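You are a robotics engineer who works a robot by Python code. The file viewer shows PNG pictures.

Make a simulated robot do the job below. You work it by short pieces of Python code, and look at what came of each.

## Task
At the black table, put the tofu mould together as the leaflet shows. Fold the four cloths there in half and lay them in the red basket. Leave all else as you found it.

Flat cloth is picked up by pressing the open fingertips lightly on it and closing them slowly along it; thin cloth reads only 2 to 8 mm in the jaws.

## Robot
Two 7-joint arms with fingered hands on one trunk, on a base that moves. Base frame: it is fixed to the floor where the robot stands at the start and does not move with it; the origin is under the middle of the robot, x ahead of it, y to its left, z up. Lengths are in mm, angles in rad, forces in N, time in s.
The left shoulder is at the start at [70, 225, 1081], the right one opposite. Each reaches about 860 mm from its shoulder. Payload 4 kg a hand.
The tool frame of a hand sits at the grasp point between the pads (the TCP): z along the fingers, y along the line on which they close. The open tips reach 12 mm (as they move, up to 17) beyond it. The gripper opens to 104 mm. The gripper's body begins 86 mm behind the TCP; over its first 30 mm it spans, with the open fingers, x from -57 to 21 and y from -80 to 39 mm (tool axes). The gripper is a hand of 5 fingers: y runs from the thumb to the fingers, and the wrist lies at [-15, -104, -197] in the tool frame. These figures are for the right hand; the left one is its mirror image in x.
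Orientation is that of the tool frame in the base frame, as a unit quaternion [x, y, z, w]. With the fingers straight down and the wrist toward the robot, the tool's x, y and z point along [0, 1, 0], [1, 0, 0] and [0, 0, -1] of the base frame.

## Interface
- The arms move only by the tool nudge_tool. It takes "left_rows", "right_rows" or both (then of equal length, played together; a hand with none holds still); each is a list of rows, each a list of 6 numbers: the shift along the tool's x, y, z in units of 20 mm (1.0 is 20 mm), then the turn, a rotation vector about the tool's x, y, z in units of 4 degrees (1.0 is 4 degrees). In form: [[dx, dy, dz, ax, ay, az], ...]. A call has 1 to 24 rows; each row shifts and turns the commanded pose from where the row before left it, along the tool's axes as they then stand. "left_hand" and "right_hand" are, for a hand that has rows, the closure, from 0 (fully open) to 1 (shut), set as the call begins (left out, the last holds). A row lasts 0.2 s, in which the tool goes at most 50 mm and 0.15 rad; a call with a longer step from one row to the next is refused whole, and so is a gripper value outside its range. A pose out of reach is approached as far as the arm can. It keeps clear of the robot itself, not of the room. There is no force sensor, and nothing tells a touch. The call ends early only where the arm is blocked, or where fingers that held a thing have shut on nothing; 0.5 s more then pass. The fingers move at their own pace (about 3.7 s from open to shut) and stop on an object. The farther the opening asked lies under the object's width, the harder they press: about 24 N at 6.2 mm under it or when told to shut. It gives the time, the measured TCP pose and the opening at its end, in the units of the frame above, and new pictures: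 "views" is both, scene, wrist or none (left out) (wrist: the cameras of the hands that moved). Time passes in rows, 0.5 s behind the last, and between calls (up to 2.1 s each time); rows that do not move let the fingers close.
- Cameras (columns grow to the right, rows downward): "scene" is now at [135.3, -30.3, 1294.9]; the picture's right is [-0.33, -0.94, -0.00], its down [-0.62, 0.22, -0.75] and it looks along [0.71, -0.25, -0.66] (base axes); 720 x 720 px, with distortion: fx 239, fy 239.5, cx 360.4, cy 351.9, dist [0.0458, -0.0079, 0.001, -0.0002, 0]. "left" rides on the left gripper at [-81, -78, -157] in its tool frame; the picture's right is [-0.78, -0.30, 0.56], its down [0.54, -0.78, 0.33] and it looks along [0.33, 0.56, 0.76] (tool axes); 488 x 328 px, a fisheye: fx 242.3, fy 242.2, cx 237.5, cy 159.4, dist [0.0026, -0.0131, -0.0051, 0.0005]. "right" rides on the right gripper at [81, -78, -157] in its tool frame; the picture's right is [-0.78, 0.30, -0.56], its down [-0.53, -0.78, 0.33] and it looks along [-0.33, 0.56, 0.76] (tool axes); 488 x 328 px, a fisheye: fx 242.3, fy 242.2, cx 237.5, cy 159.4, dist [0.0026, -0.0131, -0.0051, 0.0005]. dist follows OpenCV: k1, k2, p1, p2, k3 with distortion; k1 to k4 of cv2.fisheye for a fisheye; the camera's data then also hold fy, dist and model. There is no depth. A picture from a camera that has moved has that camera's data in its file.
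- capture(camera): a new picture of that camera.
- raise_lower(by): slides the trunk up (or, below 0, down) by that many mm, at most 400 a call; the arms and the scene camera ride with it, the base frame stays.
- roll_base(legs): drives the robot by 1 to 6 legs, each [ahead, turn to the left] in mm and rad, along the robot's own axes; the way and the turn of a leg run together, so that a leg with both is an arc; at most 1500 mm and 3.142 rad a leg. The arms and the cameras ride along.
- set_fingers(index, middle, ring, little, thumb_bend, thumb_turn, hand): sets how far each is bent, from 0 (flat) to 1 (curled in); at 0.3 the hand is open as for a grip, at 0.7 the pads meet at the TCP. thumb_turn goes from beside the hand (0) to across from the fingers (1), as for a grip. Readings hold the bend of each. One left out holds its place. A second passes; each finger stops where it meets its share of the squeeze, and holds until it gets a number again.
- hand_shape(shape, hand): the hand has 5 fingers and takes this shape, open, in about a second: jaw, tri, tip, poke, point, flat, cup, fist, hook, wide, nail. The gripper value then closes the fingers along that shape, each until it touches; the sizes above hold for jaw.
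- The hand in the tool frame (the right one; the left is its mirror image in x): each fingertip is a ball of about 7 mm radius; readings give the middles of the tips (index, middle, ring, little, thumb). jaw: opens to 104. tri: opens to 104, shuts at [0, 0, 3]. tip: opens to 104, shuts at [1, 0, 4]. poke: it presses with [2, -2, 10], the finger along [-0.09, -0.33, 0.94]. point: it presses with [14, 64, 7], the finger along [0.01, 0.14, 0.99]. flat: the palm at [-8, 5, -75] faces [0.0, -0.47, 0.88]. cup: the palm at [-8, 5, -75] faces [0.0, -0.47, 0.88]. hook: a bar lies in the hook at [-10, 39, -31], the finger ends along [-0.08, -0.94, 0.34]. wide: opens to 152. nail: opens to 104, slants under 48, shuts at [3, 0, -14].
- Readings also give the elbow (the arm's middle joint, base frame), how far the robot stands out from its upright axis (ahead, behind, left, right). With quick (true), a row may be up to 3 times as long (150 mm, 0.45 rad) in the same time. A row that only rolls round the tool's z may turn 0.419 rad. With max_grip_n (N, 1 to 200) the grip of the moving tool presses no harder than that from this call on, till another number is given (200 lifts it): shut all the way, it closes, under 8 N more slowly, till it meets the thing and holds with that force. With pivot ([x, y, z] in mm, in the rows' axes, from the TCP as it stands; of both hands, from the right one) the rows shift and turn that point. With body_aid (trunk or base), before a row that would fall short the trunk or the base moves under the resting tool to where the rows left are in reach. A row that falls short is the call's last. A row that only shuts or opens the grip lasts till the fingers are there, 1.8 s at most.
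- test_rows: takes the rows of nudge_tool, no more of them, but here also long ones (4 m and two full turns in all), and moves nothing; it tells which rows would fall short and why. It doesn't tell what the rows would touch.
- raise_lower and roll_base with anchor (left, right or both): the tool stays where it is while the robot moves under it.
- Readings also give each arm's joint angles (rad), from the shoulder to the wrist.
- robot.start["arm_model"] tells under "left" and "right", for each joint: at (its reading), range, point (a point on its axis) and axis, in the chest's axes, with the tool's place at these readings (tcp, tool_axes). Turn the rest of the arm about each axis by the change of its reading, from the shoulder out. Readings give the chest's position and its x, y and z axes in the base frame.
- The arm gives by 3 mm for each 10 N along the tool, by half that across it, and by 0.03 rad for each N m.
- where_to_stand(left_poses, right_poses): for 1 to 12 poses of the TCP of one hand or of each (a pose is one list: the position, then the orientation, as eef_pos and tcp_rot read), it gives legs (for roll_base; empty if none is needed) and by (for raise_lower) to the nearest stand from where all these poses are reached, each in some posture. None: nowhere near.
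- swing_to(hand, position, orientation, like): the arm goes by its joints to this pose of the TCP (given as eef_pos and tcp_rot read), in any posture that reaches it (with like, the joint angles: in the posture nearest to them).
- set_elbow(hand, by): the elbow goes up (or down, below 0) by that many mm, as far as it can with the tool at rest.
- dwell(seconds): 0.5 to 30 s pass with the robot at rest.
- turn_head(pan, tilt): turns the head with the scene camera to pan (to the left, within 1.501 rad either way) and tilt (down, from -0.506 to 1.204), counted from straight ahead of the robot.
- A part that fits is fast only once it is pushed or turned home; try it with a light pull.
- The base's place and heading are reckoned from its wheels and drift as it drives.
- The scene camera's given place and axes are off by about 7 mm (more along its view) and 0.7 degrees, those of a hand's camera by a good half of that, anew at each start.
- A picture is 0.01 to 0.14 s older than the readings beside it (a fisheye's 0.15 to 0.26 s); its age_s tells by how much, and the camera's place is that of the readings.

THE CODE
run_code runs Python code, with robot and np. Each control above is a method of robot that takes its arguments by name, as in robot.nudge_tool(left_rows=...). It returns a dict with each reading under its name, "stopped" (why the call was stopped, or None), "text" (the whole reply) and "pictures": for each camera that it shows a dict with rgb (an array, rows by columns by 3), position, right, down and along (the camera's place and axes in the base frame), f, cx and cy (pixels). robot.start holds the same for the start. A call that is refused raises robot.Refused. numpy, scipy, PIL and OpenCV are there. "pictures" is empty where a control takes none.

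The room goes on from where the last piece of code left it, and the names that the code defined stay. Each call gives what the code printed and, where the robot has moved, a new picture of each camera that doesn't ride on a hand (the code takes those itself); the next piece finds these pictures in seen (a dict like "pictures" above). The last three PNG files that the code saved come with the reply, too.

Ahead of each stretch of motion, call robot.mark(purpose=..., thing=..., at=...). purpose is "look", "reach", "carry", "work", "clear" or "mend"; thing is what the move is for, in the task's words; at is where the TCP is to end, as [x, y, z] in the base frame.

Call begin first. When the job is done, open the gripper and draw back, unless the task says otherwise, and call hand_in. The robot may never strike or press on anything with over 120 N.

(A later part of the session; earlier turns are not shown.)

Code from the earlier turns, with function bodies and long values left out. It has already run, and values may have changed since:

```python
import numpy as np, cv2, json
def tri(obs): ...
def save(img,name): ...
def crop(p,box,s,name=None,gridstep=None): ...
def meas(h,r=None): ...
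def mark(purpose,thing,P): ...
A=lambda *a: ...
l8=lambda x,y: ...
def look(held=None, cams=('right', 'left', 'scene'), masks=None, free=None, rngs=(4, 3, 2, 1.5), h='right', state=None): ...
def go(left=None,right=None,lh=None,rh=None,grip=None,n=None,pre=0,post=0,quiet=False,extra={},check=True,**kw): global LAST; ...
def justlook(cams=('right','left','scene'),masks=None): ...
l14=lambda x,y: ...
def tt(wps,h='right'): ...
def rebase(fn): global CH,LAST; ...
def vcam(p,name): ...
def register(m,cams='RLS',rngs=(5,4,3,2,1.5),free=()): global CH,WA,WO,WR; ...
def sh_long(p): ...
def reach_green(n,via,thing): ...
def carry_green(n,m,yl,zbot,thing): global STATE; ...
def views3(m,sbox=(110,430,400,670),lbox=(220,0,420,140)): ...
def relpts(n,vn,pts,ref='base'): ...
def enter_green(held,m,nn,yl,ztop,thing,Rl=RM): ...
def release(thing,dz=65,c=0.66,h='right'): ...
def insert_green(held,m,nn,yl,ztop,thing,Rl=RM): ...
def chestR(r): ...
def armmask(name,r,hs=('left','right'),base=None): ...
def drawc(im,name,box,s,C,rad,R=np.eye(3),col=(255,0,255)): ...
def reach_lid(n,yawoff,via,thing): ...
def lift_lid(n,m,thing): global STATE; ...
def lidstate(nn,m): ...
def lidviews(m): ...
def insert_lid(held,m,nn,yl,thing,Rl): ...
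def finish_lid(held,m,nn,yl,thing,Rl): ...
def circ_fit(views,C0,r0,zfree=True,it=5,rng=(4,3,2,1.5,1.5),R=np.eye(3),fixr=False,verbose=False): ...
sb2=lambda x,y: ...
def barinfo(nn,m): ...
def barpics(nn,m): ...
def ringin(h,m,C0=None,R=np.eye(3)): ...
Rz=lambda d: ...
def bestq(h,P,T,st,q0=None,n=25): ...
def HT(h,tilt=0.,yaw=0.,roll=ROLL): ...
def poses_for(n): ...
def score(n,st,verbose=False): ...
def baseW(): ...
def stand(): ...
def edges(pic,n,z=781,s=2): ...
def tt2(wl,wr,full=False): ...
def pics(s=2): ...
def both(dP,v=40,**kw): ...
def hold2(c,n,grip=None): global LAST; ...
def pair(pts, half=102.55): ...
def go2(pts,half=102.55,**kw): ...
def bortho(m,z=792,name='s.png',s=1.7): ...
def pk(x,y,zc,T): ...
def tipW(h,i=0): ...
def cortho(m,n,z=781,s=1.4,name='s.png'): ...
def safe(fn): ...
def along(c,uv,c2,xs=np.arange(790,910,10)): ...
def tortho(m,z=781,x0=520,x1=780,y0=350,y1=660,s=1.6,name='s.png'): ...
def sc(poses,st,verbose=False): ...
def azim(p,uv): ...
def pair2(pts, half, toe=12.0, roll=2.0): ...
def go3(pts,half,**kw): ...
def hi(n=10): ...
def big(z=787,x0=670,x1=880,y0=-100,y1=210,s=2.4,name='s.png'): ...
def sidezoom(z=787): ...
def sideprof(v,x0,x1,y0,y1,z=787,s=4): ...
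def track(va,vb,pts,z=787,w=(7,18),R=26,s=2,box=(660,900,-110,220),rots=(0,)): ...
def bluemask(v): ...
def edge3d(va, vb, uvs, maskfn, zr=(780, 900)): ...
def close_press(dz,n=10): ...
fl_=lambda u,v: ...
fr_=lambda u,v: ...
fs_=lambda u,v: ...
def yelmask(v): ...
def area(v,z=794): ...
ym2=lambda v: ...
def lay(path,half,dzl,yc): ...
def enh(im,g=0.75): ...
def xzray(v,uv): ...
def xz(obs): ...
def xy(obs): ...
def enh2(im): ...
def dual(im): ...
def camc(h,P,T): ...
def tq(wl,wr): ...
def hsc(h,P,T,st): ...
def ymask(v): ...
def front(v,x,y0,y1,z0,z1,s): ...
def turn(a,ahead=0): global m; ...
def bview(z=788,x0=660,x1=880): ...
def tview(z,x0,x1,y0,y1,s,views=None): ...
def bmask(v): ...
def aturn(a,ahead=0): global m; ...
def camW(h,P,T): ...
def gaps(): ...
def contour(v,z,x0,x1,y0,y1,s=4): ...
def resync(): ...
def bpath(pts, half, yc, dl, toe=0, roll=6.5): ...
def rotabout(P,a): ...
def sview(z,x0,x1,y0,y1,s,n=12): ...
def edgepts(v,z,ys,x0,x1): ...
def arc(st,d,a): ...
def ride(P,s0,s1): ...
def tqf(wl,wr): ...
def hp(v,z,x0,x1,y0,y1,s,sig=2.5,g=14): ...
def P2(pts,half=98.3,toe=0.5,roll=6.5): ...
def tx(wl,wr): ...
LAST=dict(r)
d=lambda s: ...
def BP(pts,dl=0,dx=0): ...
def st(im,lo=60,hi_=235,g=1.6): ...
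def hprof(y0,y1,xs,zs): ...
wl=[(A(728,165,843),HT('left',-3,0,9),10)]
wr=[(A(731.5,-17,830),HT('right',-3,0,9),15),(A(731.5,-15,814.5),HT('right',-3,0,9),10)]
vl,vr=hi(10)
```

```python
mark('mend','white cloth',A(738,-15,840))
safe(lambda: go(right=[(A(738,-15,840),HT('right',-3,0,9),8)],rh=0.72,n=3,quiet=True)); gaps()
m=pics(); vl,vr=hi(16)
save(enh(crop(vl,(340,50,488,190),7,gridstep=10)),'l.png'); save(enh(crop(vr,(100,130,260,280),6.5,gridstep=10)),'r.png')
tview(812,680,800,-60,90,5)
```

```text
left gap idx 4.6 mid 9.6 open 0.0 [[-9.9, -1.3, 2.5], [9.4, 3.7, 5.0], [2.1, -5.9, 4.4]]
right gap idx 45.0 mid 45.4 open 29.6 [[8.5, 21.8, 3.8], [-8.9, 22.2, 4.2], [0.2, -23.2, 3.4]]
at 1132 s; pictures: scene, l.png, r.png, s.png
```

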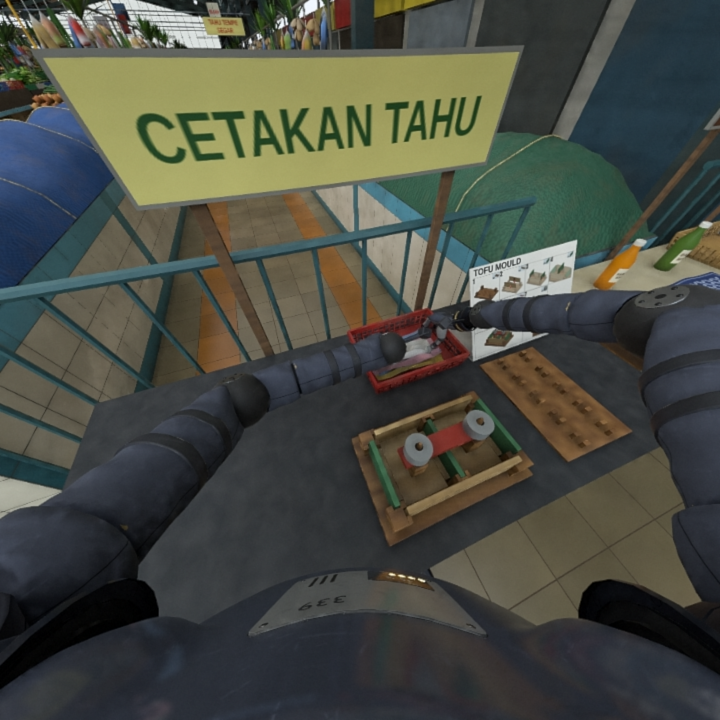

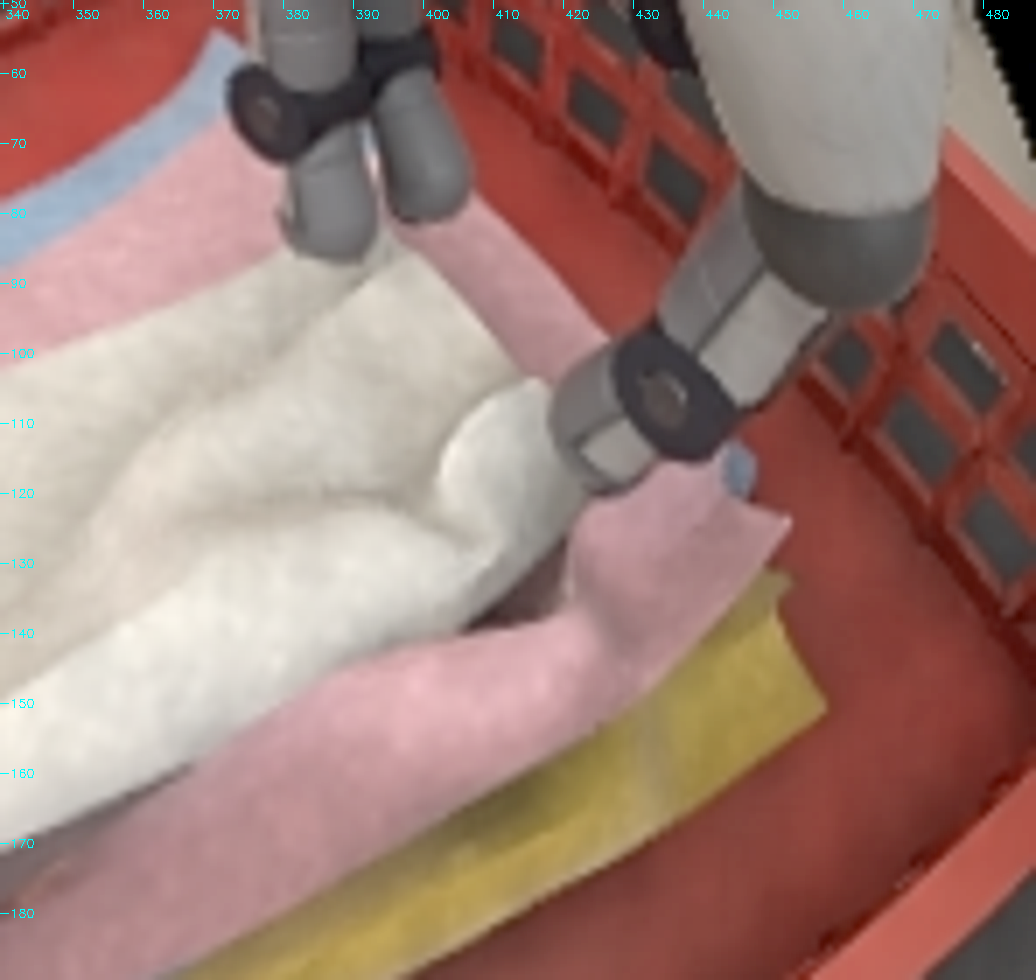

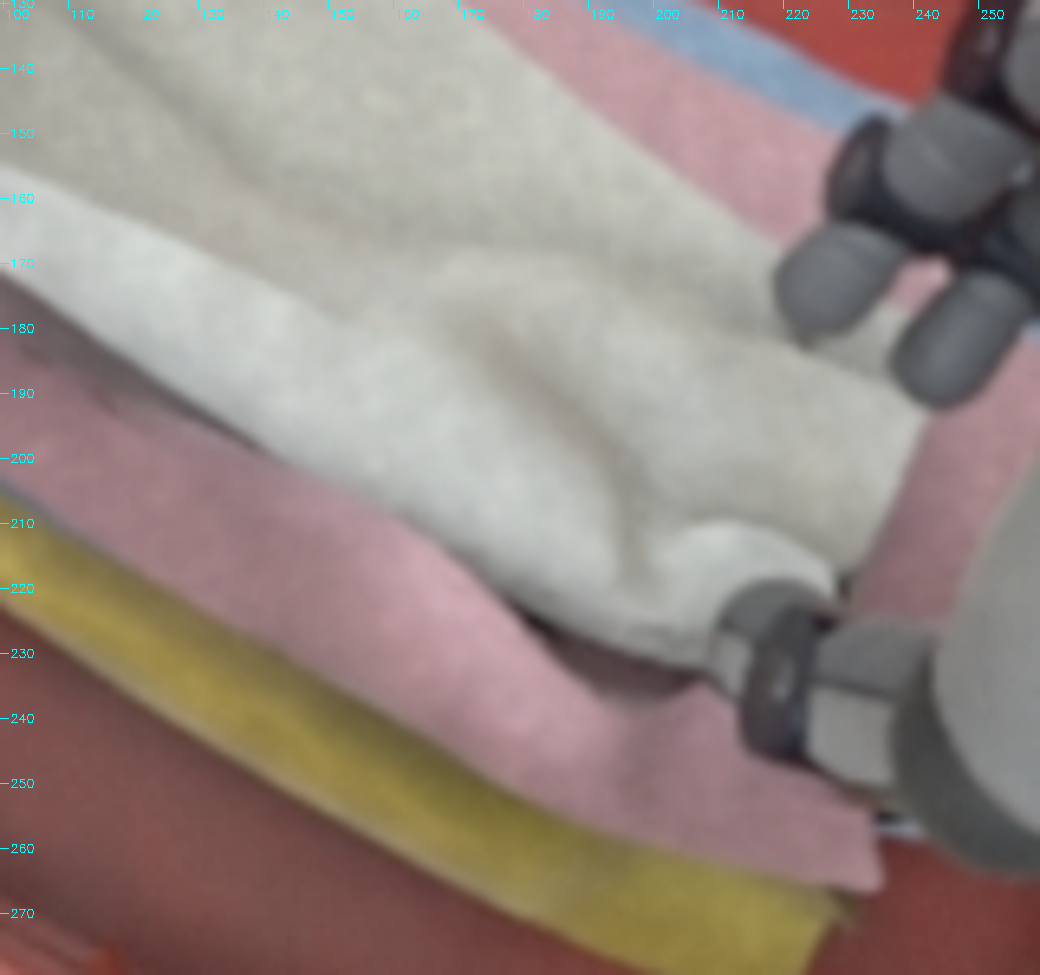

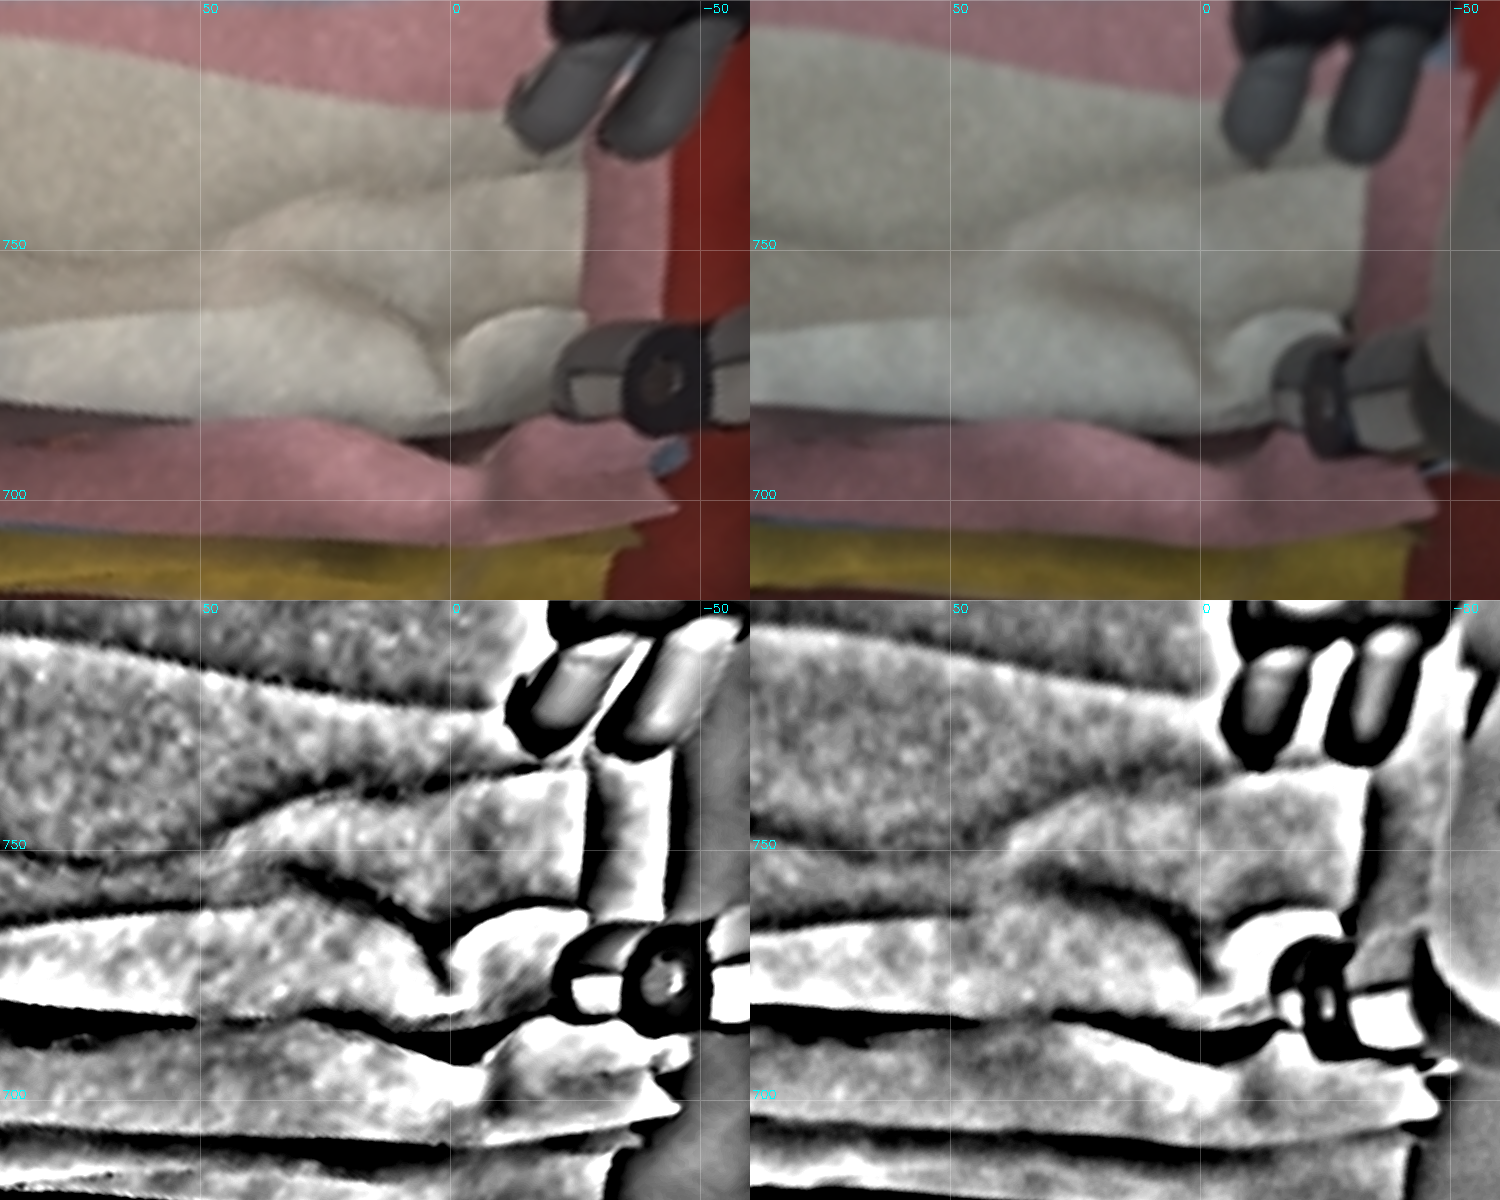

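```python
mark('mend','white cloth',A(743,-2,807))
wl=[(A(730,165,845),HT('left',-3,0,11),10)]
wr=[(A(738.5,-3,826),HT('right',-3,0,11),15),(A(738.5,-2,806.8),HT('right',-3,0,11),10)]
print(camW('left',*wl[0][:2]),camW('right',*wr[1][:2]),tx(wl,wr))
safe(lambda: go(left=wl,right=wr,n=4,quiet=True))
print(meas('right')[0].round(1),[tipW('right',i).round(1) for i in (0,1,4)])
m=pics(); vl,vr=hi(10)
save(enh(crop(vl,(340,50,488,190),7)),'l.png'); save(enh(crop(vr,(120,140,280,290),6)),'r.png')
```

```text
[ 643.2  115.4 1010.3] [651.7  47.6 972.1] exact N=5 every row is in reach
[737.4  -2.3 807.5] [array([759.3,   6.7, 806.5]), array([759.8, -10.3, 802.8]), array([715.8,  -1.6, 803.5])]
at 1133 s; pictures: scene, l.png, r.png
```

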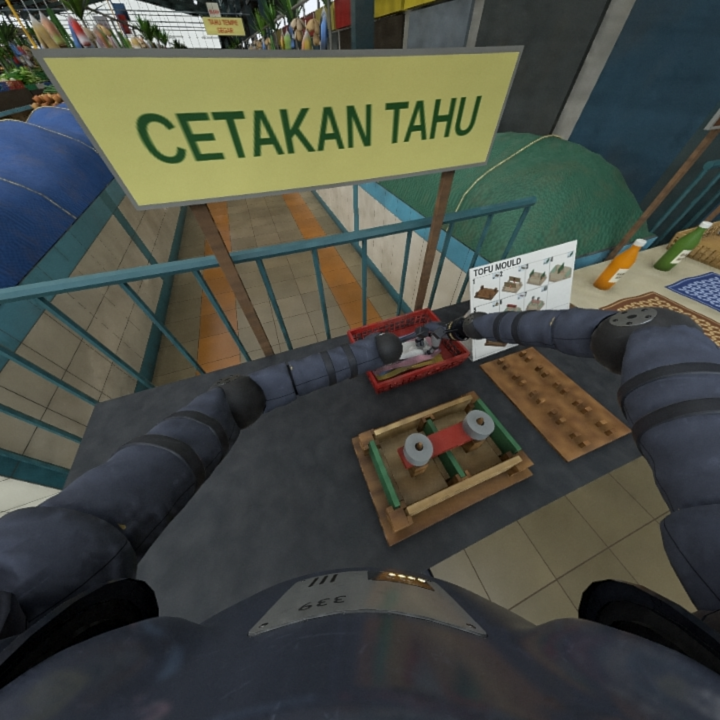

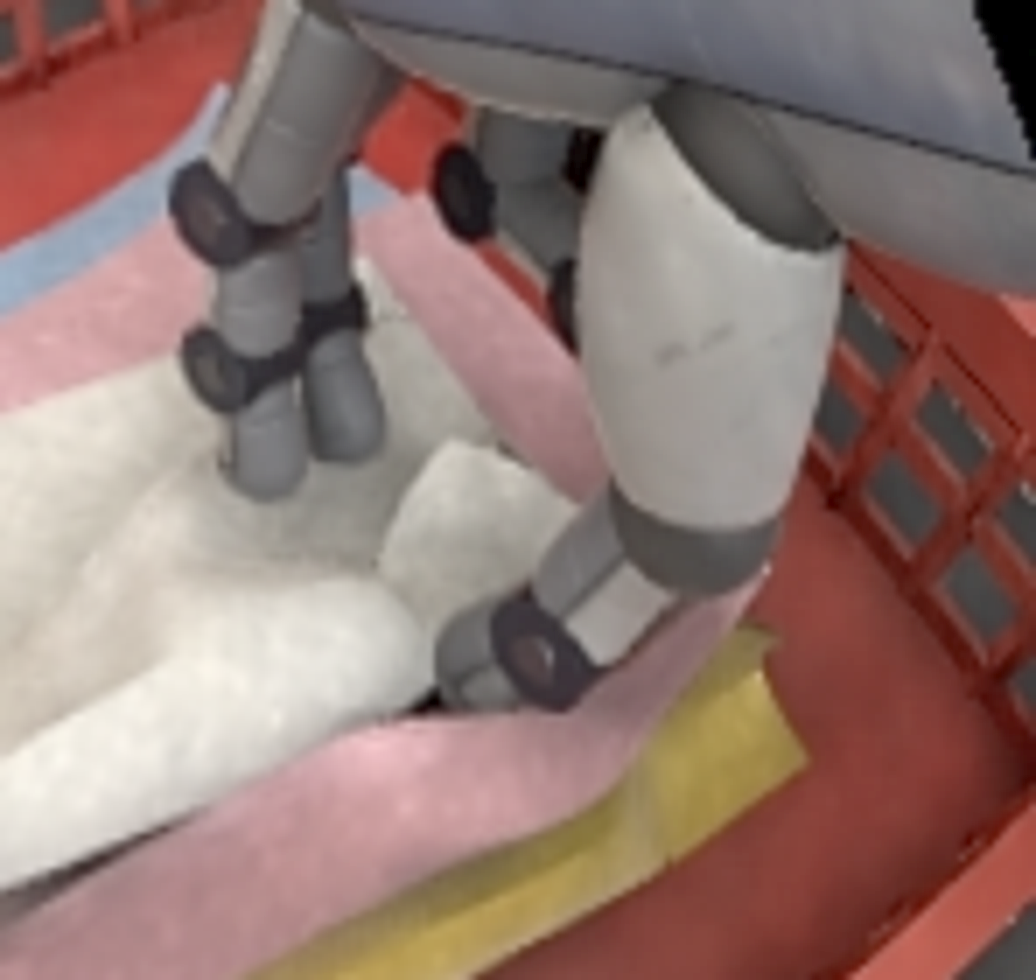

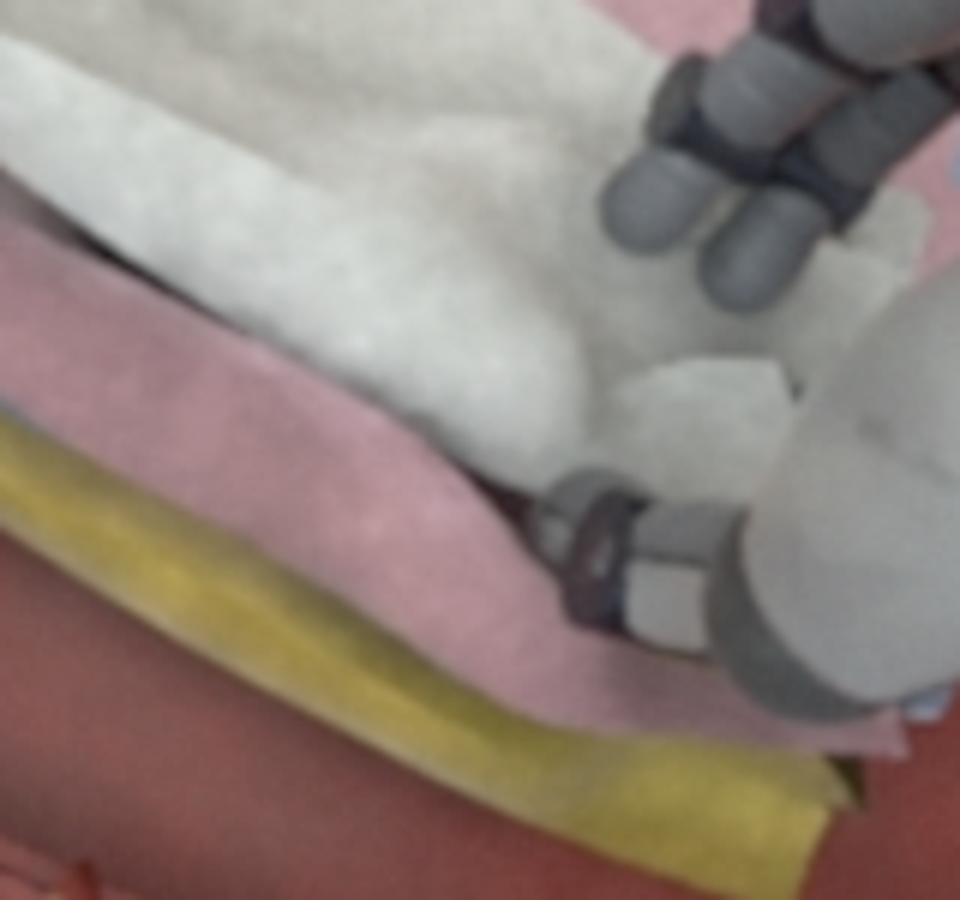

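```python
mark('mend','white cloth',A(738,-2,805.5))
safe(lambda: go(right=[(A(738.5,-2,805.5),HT('right',-3,0,11),10)],rh=1.0,n=8,quiet=True)); gaps()
print(meas('right')[0].round(1))
m=pics(); vl,vr=hi(10)
save(enh(crop(vl,(340,50,488,190),7)),'l.png'); save(enh(crop(vr,(120,140,280,290),6)),'r.png')
```

```text
left gap idx 4.6 mid 9.6 open 0.0 [[-9.9, -1.3, 2.5], [9.4, 3.7, 5.0], [2.1, -5.9, 4.4]]
right gap idx 0.7 mid 9.5 open 0.0 [[7.8, -3.9, 2.7], [-8.6, 4.9, 5.1], [-0.9, -4.6, 4.1]]
[737.2  -2.4 806.8]
at 1137 s; pictures: scene, l.png, r.png
```

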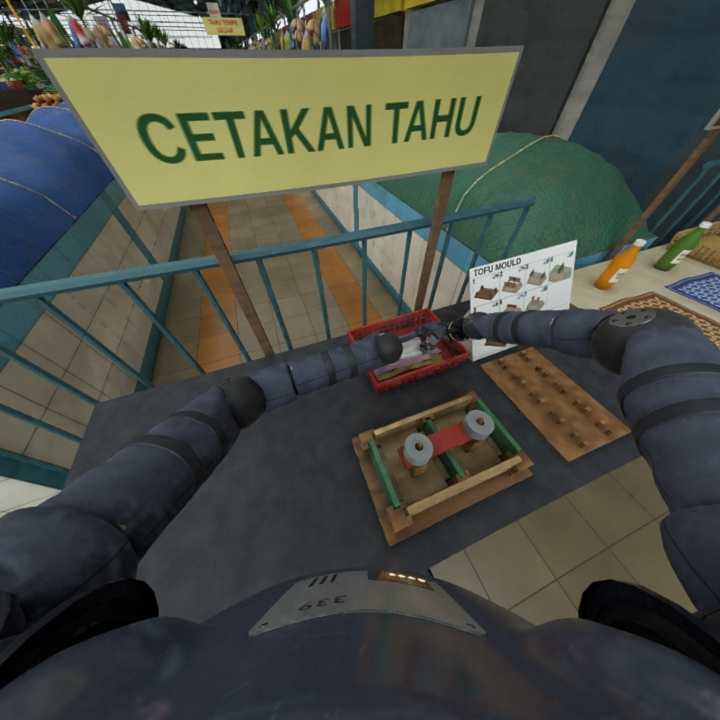

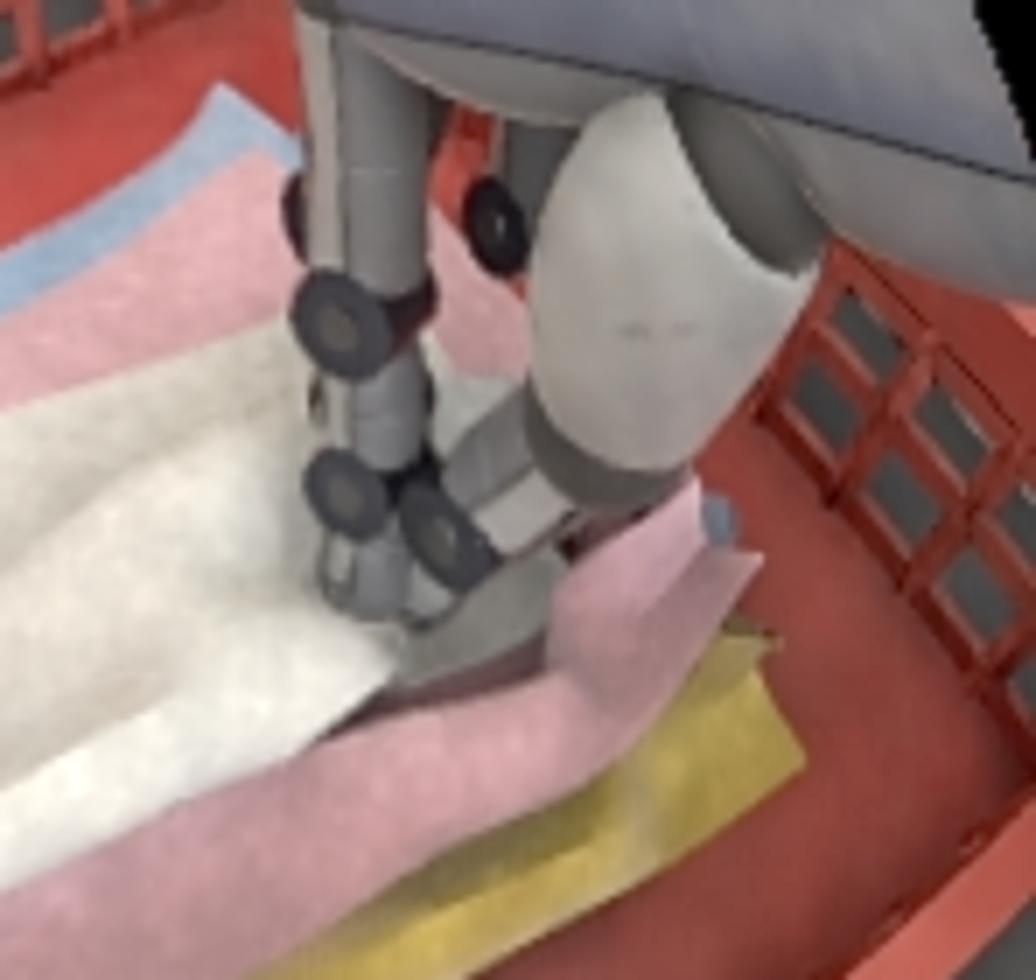

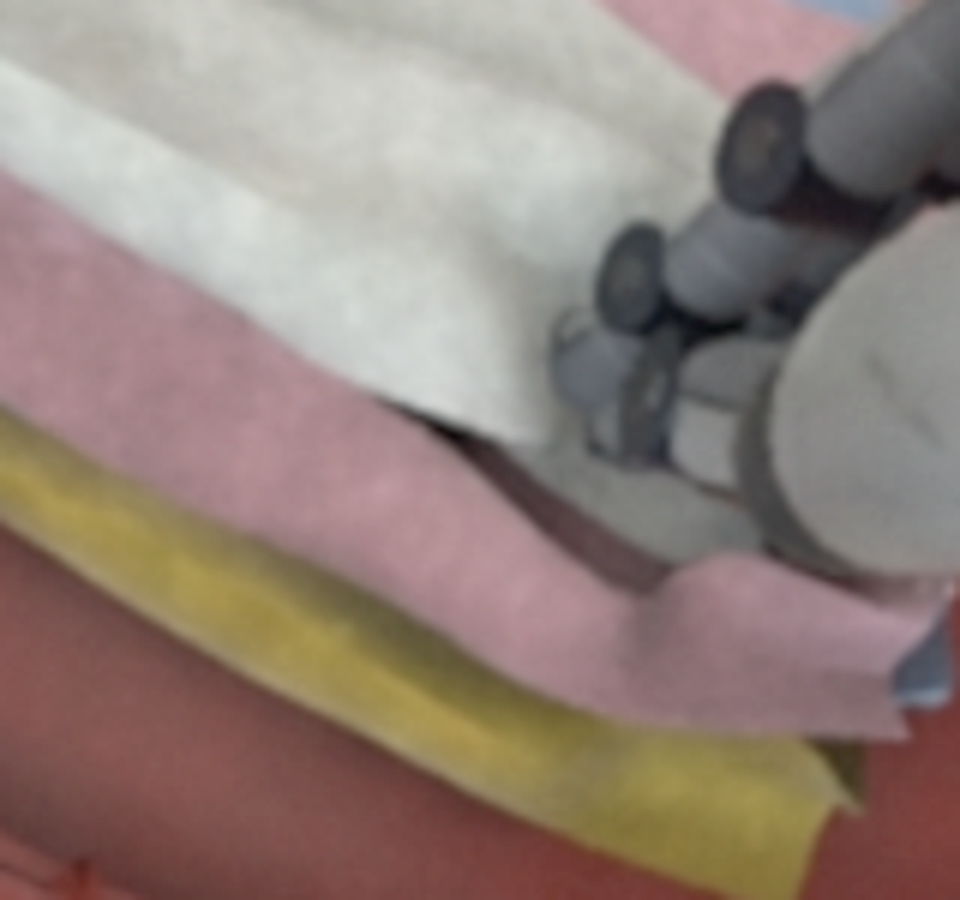

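```python
mark('mend','white cloth',A(742,82,870))
wl=[(A(734,165,850),HT('left',-4,0,11.5),10),(A(742,165,870),HT('left',-8,0,12),10)]
wr=[(A(739,-2,835),HT('right',-4,0,11.5),10),(A(742,-2,870),HT('right',-8,0,12),10)]
print(camW('left',*wl[1][:2]),camW('right',*wr[1][:2]),tx(wl,wr))
safe(lambda: go(left=wl,right=wr,quiet=True)); gaps()
m=pics(); vl,vr=hi(10)
save(enh(crop(vl,(180,40,488,300),4)),'l.png'); save(enh(crop(vr,(0,20,300,300),4)),'r.png')
```

```text
[ 641.   118.4 1027.9] [ 641.    44.6 1027.9] exact N=8 every row is in reach
left gap idx 4.6 mid 9.6 open 0.0 [[-9.9, -1.3, 2.5], [9.4, 3.7, 5.0], [2.1, -5.9, 4.4]]
right gap idx 1.0 mid 9.5 open 0.0 [[8.3, -3.6, 2.5], [-8.6, 4.9, 5.1], [-0.9, -4.6, 4.1]]
at 1139 s; pictures: scene, l.png, r.png
```

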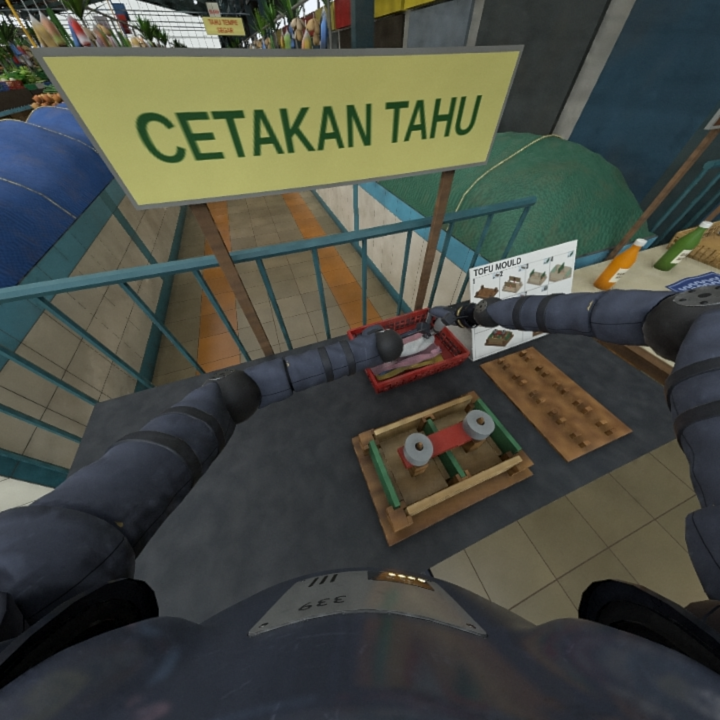

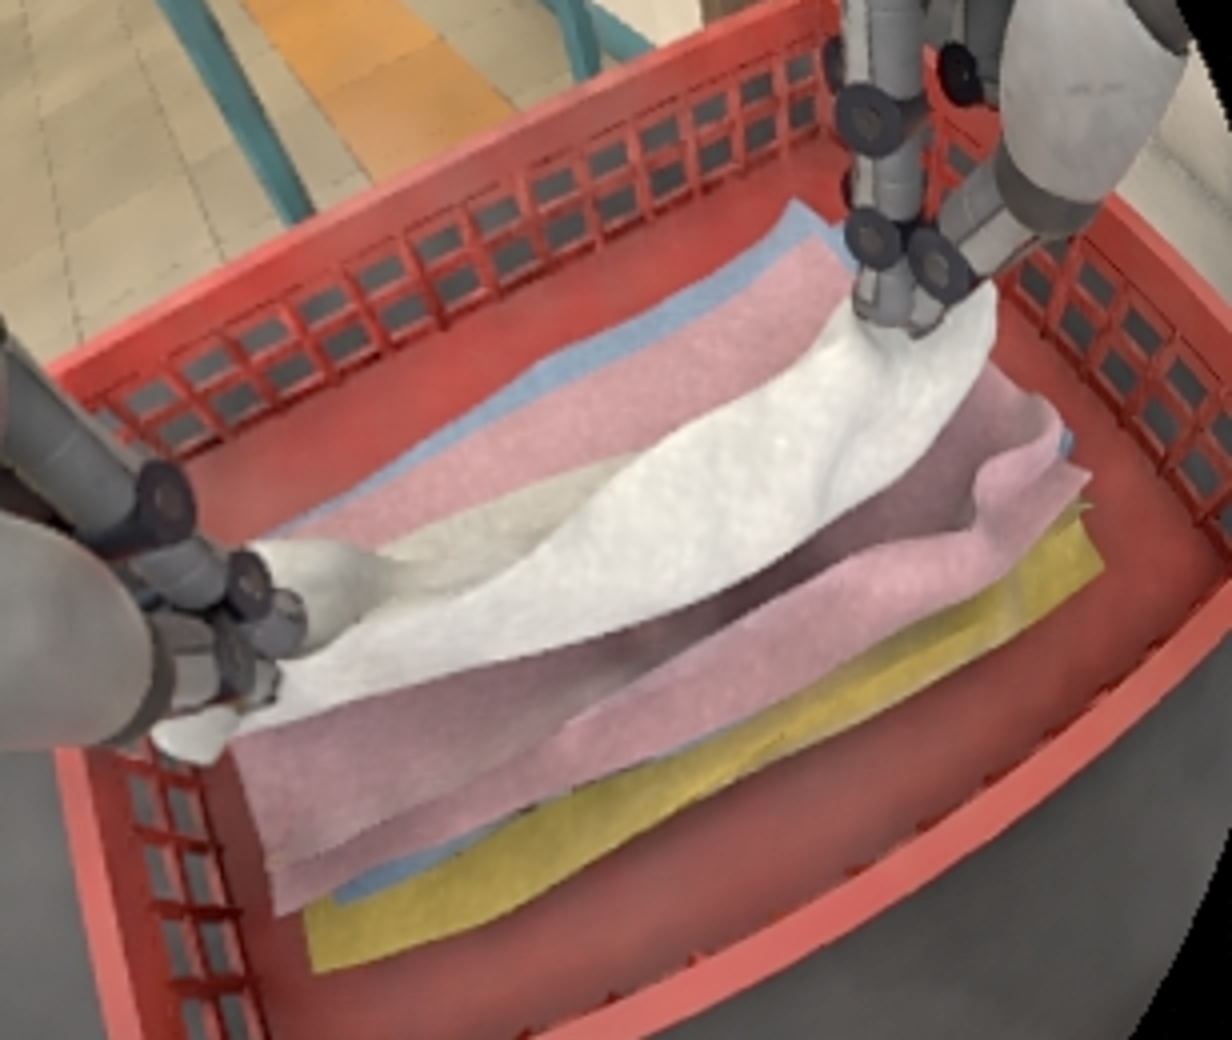

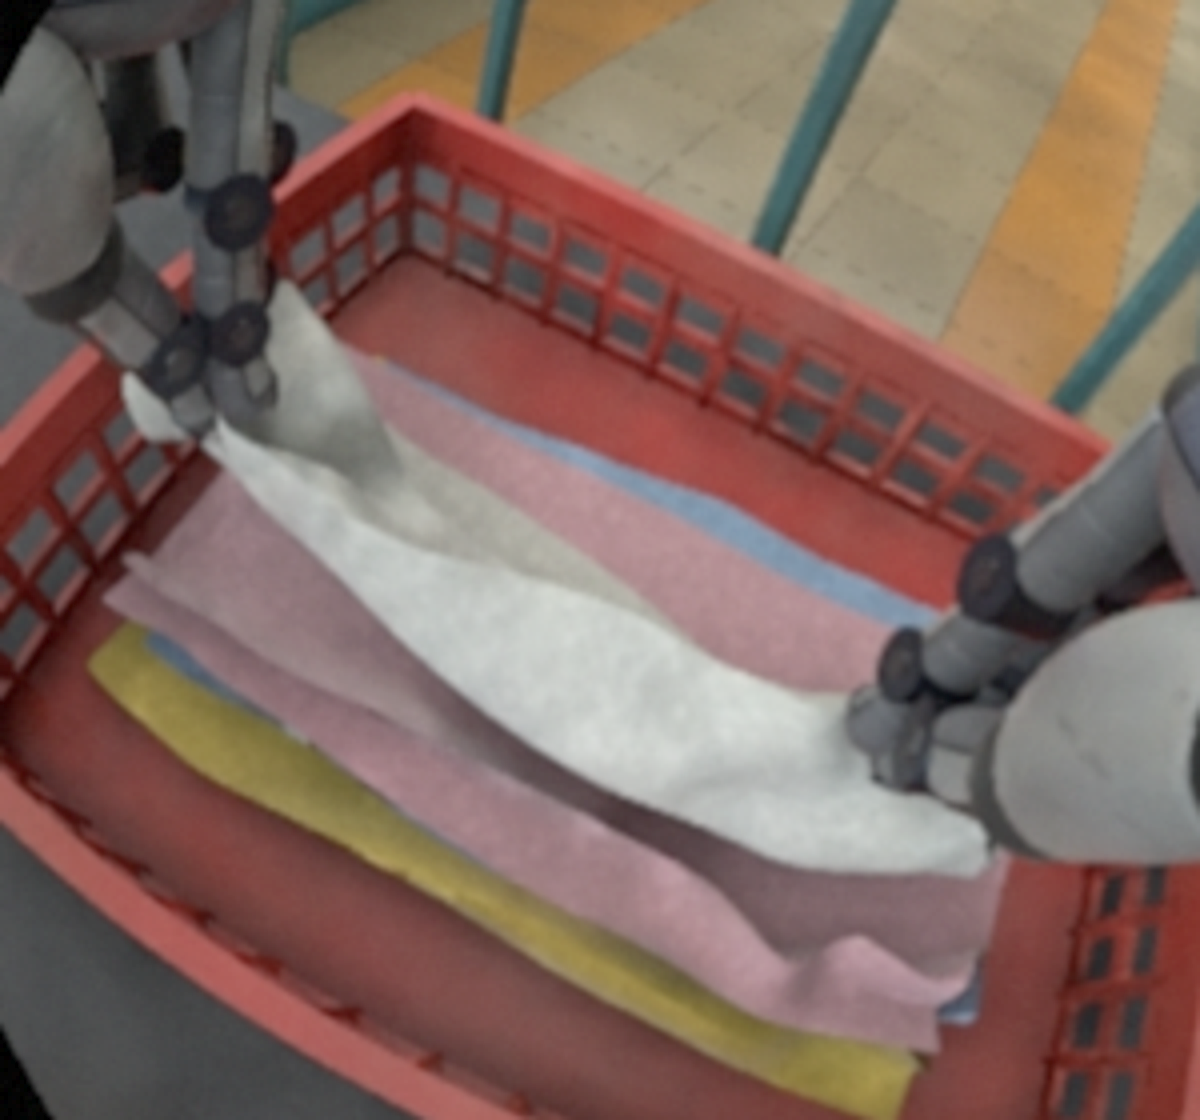

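```python
print(np.round(LAST['right_joints'],2) if 'right_joints' in LAST else [k for k in LAST if 'joint' in k])
def P3(pts,toe=0.):
    wl=[];wr=[]
    for x,y,z,t,yw,half,ro,v in pts:
        a,b=pair2([(x,y,z,t,yw,v)],half,toe,ro); wl+=a; wr+=b
    return wl,wr
pts=[(755,82,915,-20,0,87,11,20),(780,90,975,-38,0,88.5,10.5,25),(795,100,1015,-50,0,88.5,10.5,20)]
wl,wr=P3(pts); print(tx(wl,wr), camW('left',*wl[-1][:2]),camW('right',*wr[-1][:2]))
```

```text
['left_joint angles', 'right_joint angles', "left joints allow a turn about the tool's z of", "right joints allow a turn about the tool's z of"]
exact N=9 every row is in reach [ 615.3  137.5 1064. ] [ 615.3   62.5 1064. ]
at 1139 s; pictures: scene
```

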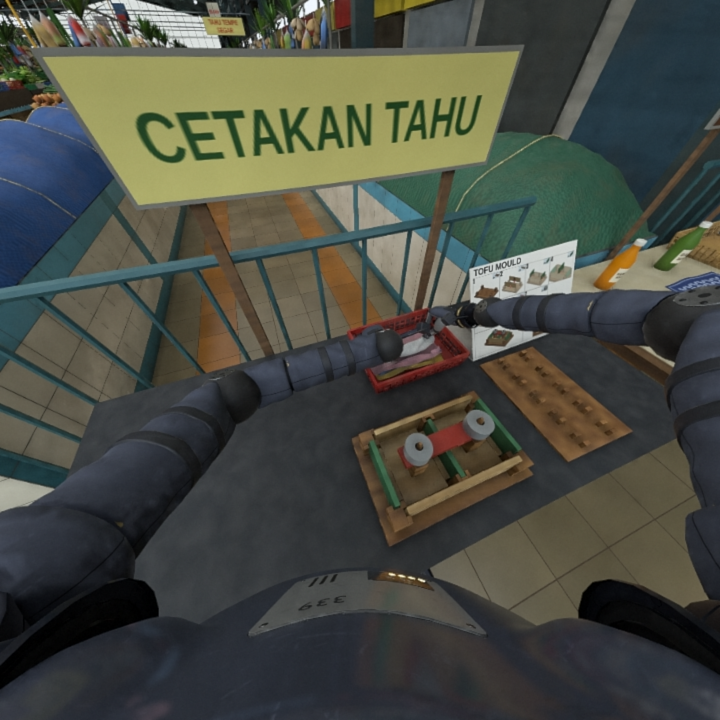

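```python
mark('mend','white cloth',A(795,100,1015))
safe(lambda: go(left=wl,right=wr,quiet=True)); gaps()
print(np.round(LAST['right_joint angles'],2),np.round(LAST['left_joint angles'],2),LAST['right_elbow'] if 'right_elbow' in LAST else '')
m=pics(); vl,vr=hi(10)
save(enh(crop(vl,(0,0,488,328),2.6)),'l.png'); save(enh(crop(vr,(0,0,488,328),2.6)),'r.png')
vs,_=sview(825,620,920,-130,260,2.4)
save(np.hstack([front(v,795,-50,240,800,1050,1.8) for v in (vl,vr,vs)]),'s.png')
```

```text
left gap idx 3.6 mid 9.3 open 0.0 [[-7.7, -3.3, 1.6], [10.4, 2.4, 4.6], [3.1, -6.9, 3.9]]
right gap idx 0.5 mid 8.9 open 0.0 [[8.3, -3.6, 2.5], [-9.3, 4.8, 5.7], [-1.5, -4.1, 3.6]]
[ 0.9  0.7 -1.   1.4 -0.9  0.   2.1] [ 1.2  0.1 -1.6  1.5 -0.3 -1.6  1.8] [649.0, -821.0, 1078.0]
at 1142 s; pictures: scene, l.png, r.png, s.png
```

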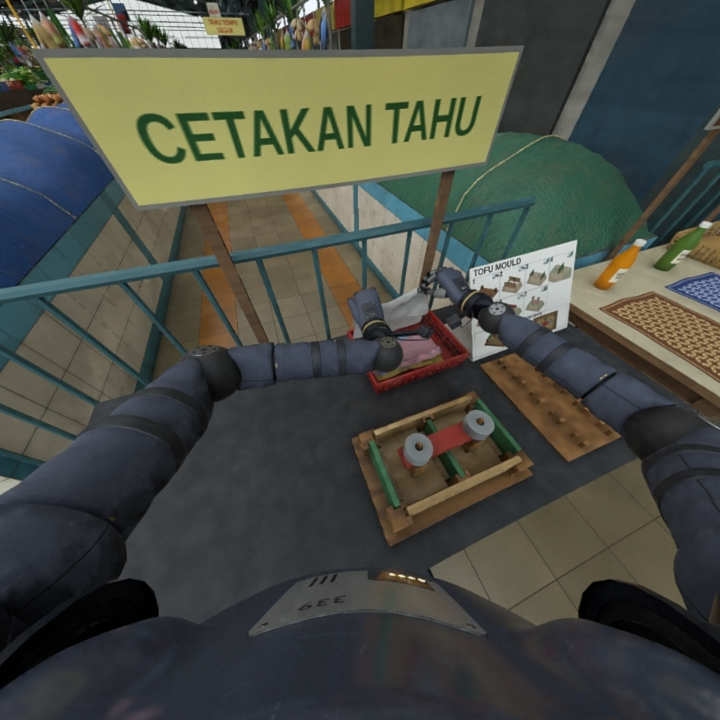

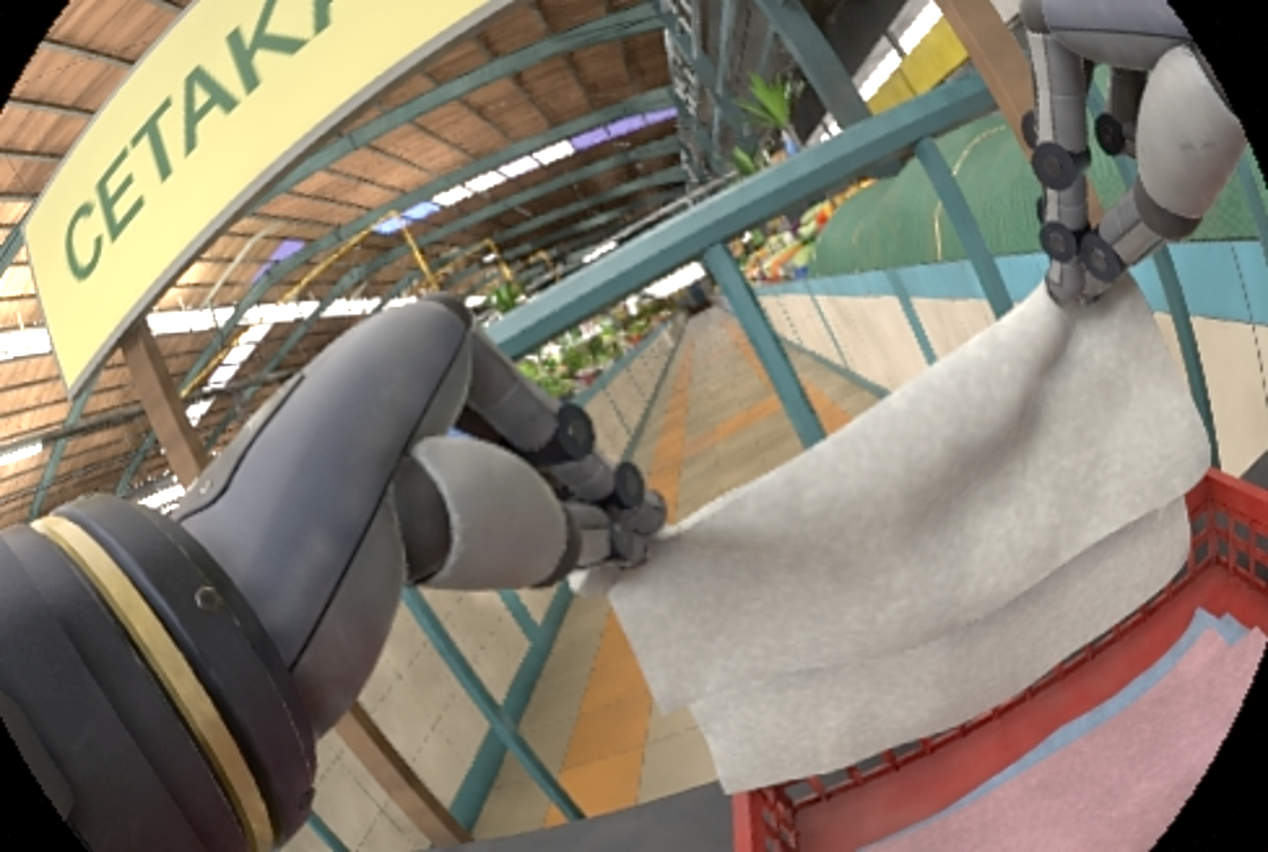

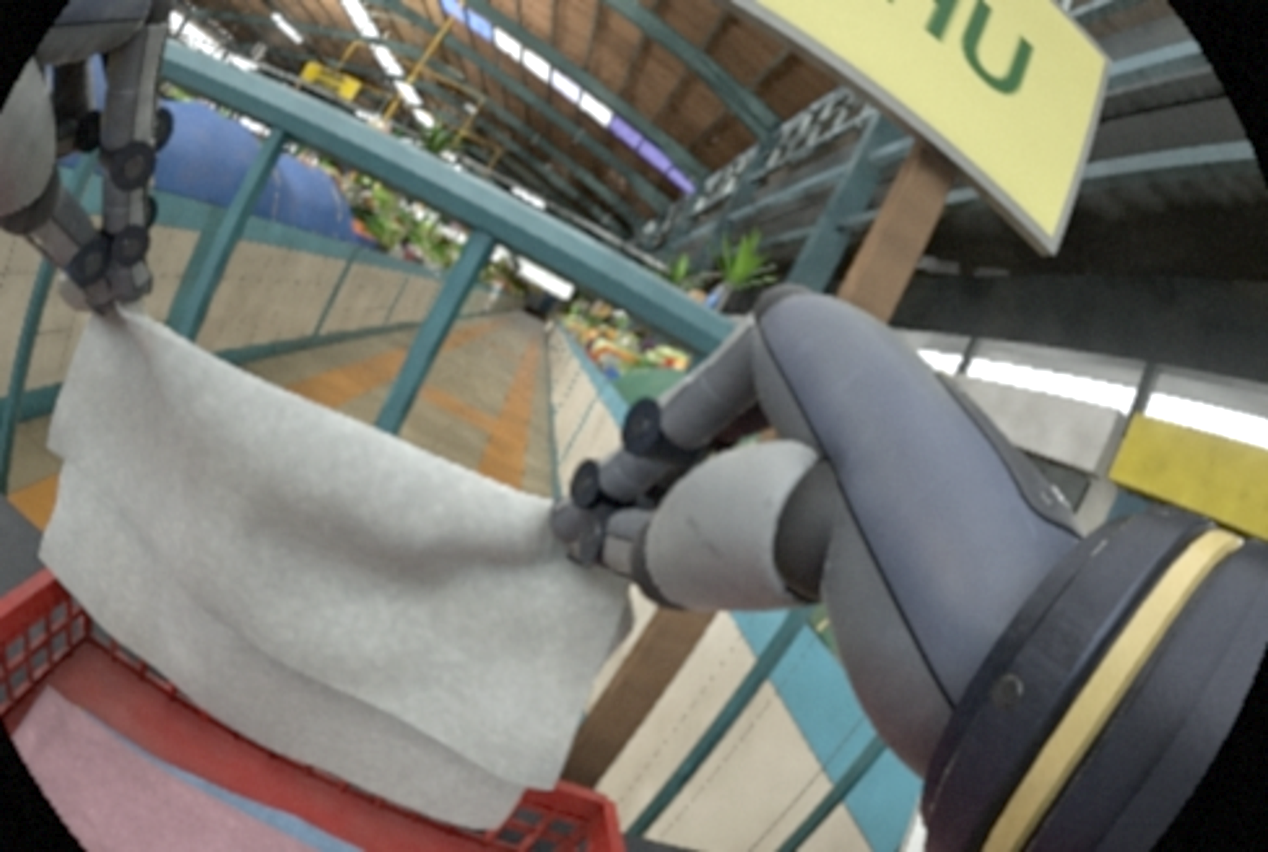

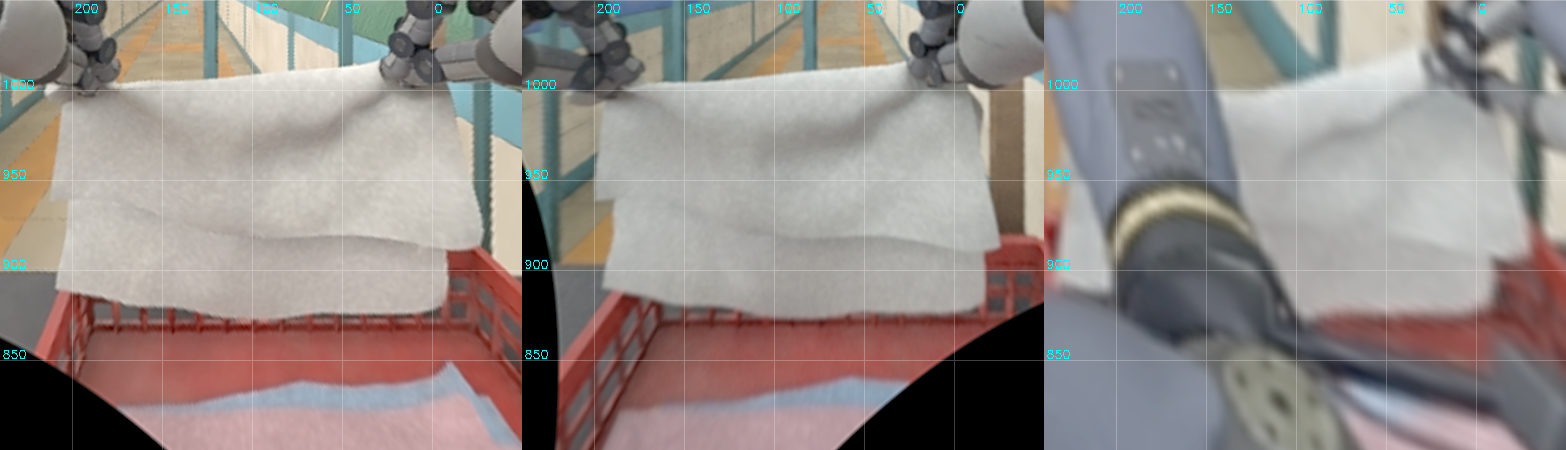

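```python
pts={'near L':((664,713),(47,447)),'far L':((724,793),(40,555)),'near R':((1208,468),(553,788)),'far R':((1186,562),(492,828))}
for k,(a,b) in pts.items():
    X,e=tri([(vl,np.array(a)/2.6-0.3),(vr,np.array(b)/2.6-0.3)]); print(k,X.round(1),e)
print(meas('left')[0],meas('right')[0])
a=crop(vl,(205,170,305,315),6); b=crop(vr,(0,85,100,230),6)
save(enh(np.hstack([a,b])),'l.png')
a=crop(vl,(385,85,485,230),6); b=crop(vr,(170,180,270,325),6)
save(enh(np.hstack([a,b])),'r.png')
save(enh(crop(vs,(340,255,480,365),8)),'s.png')
```

```text
near L [827.5 224.7 917.1] [array([0.4, 0.7]), array([ 0.3, -0.8])]
far L [836.6 226.1 852.4] [array([0.2, 0.4]), array([ 0.2, -0.4])]
near R [797.4 -26.4 912.3] [array([-0.1, -0.1]), array([-0. ,  0.2])]
far R [827.3 -27.9 848.6] [array([-0.2, -0.2]), array([-0.1,  0.3])]
[ 792.5  189.3 1015.7] [ 794.4   11.6 1015.8]
at 1142 s; pictures: l.png, r.png, s.png
```

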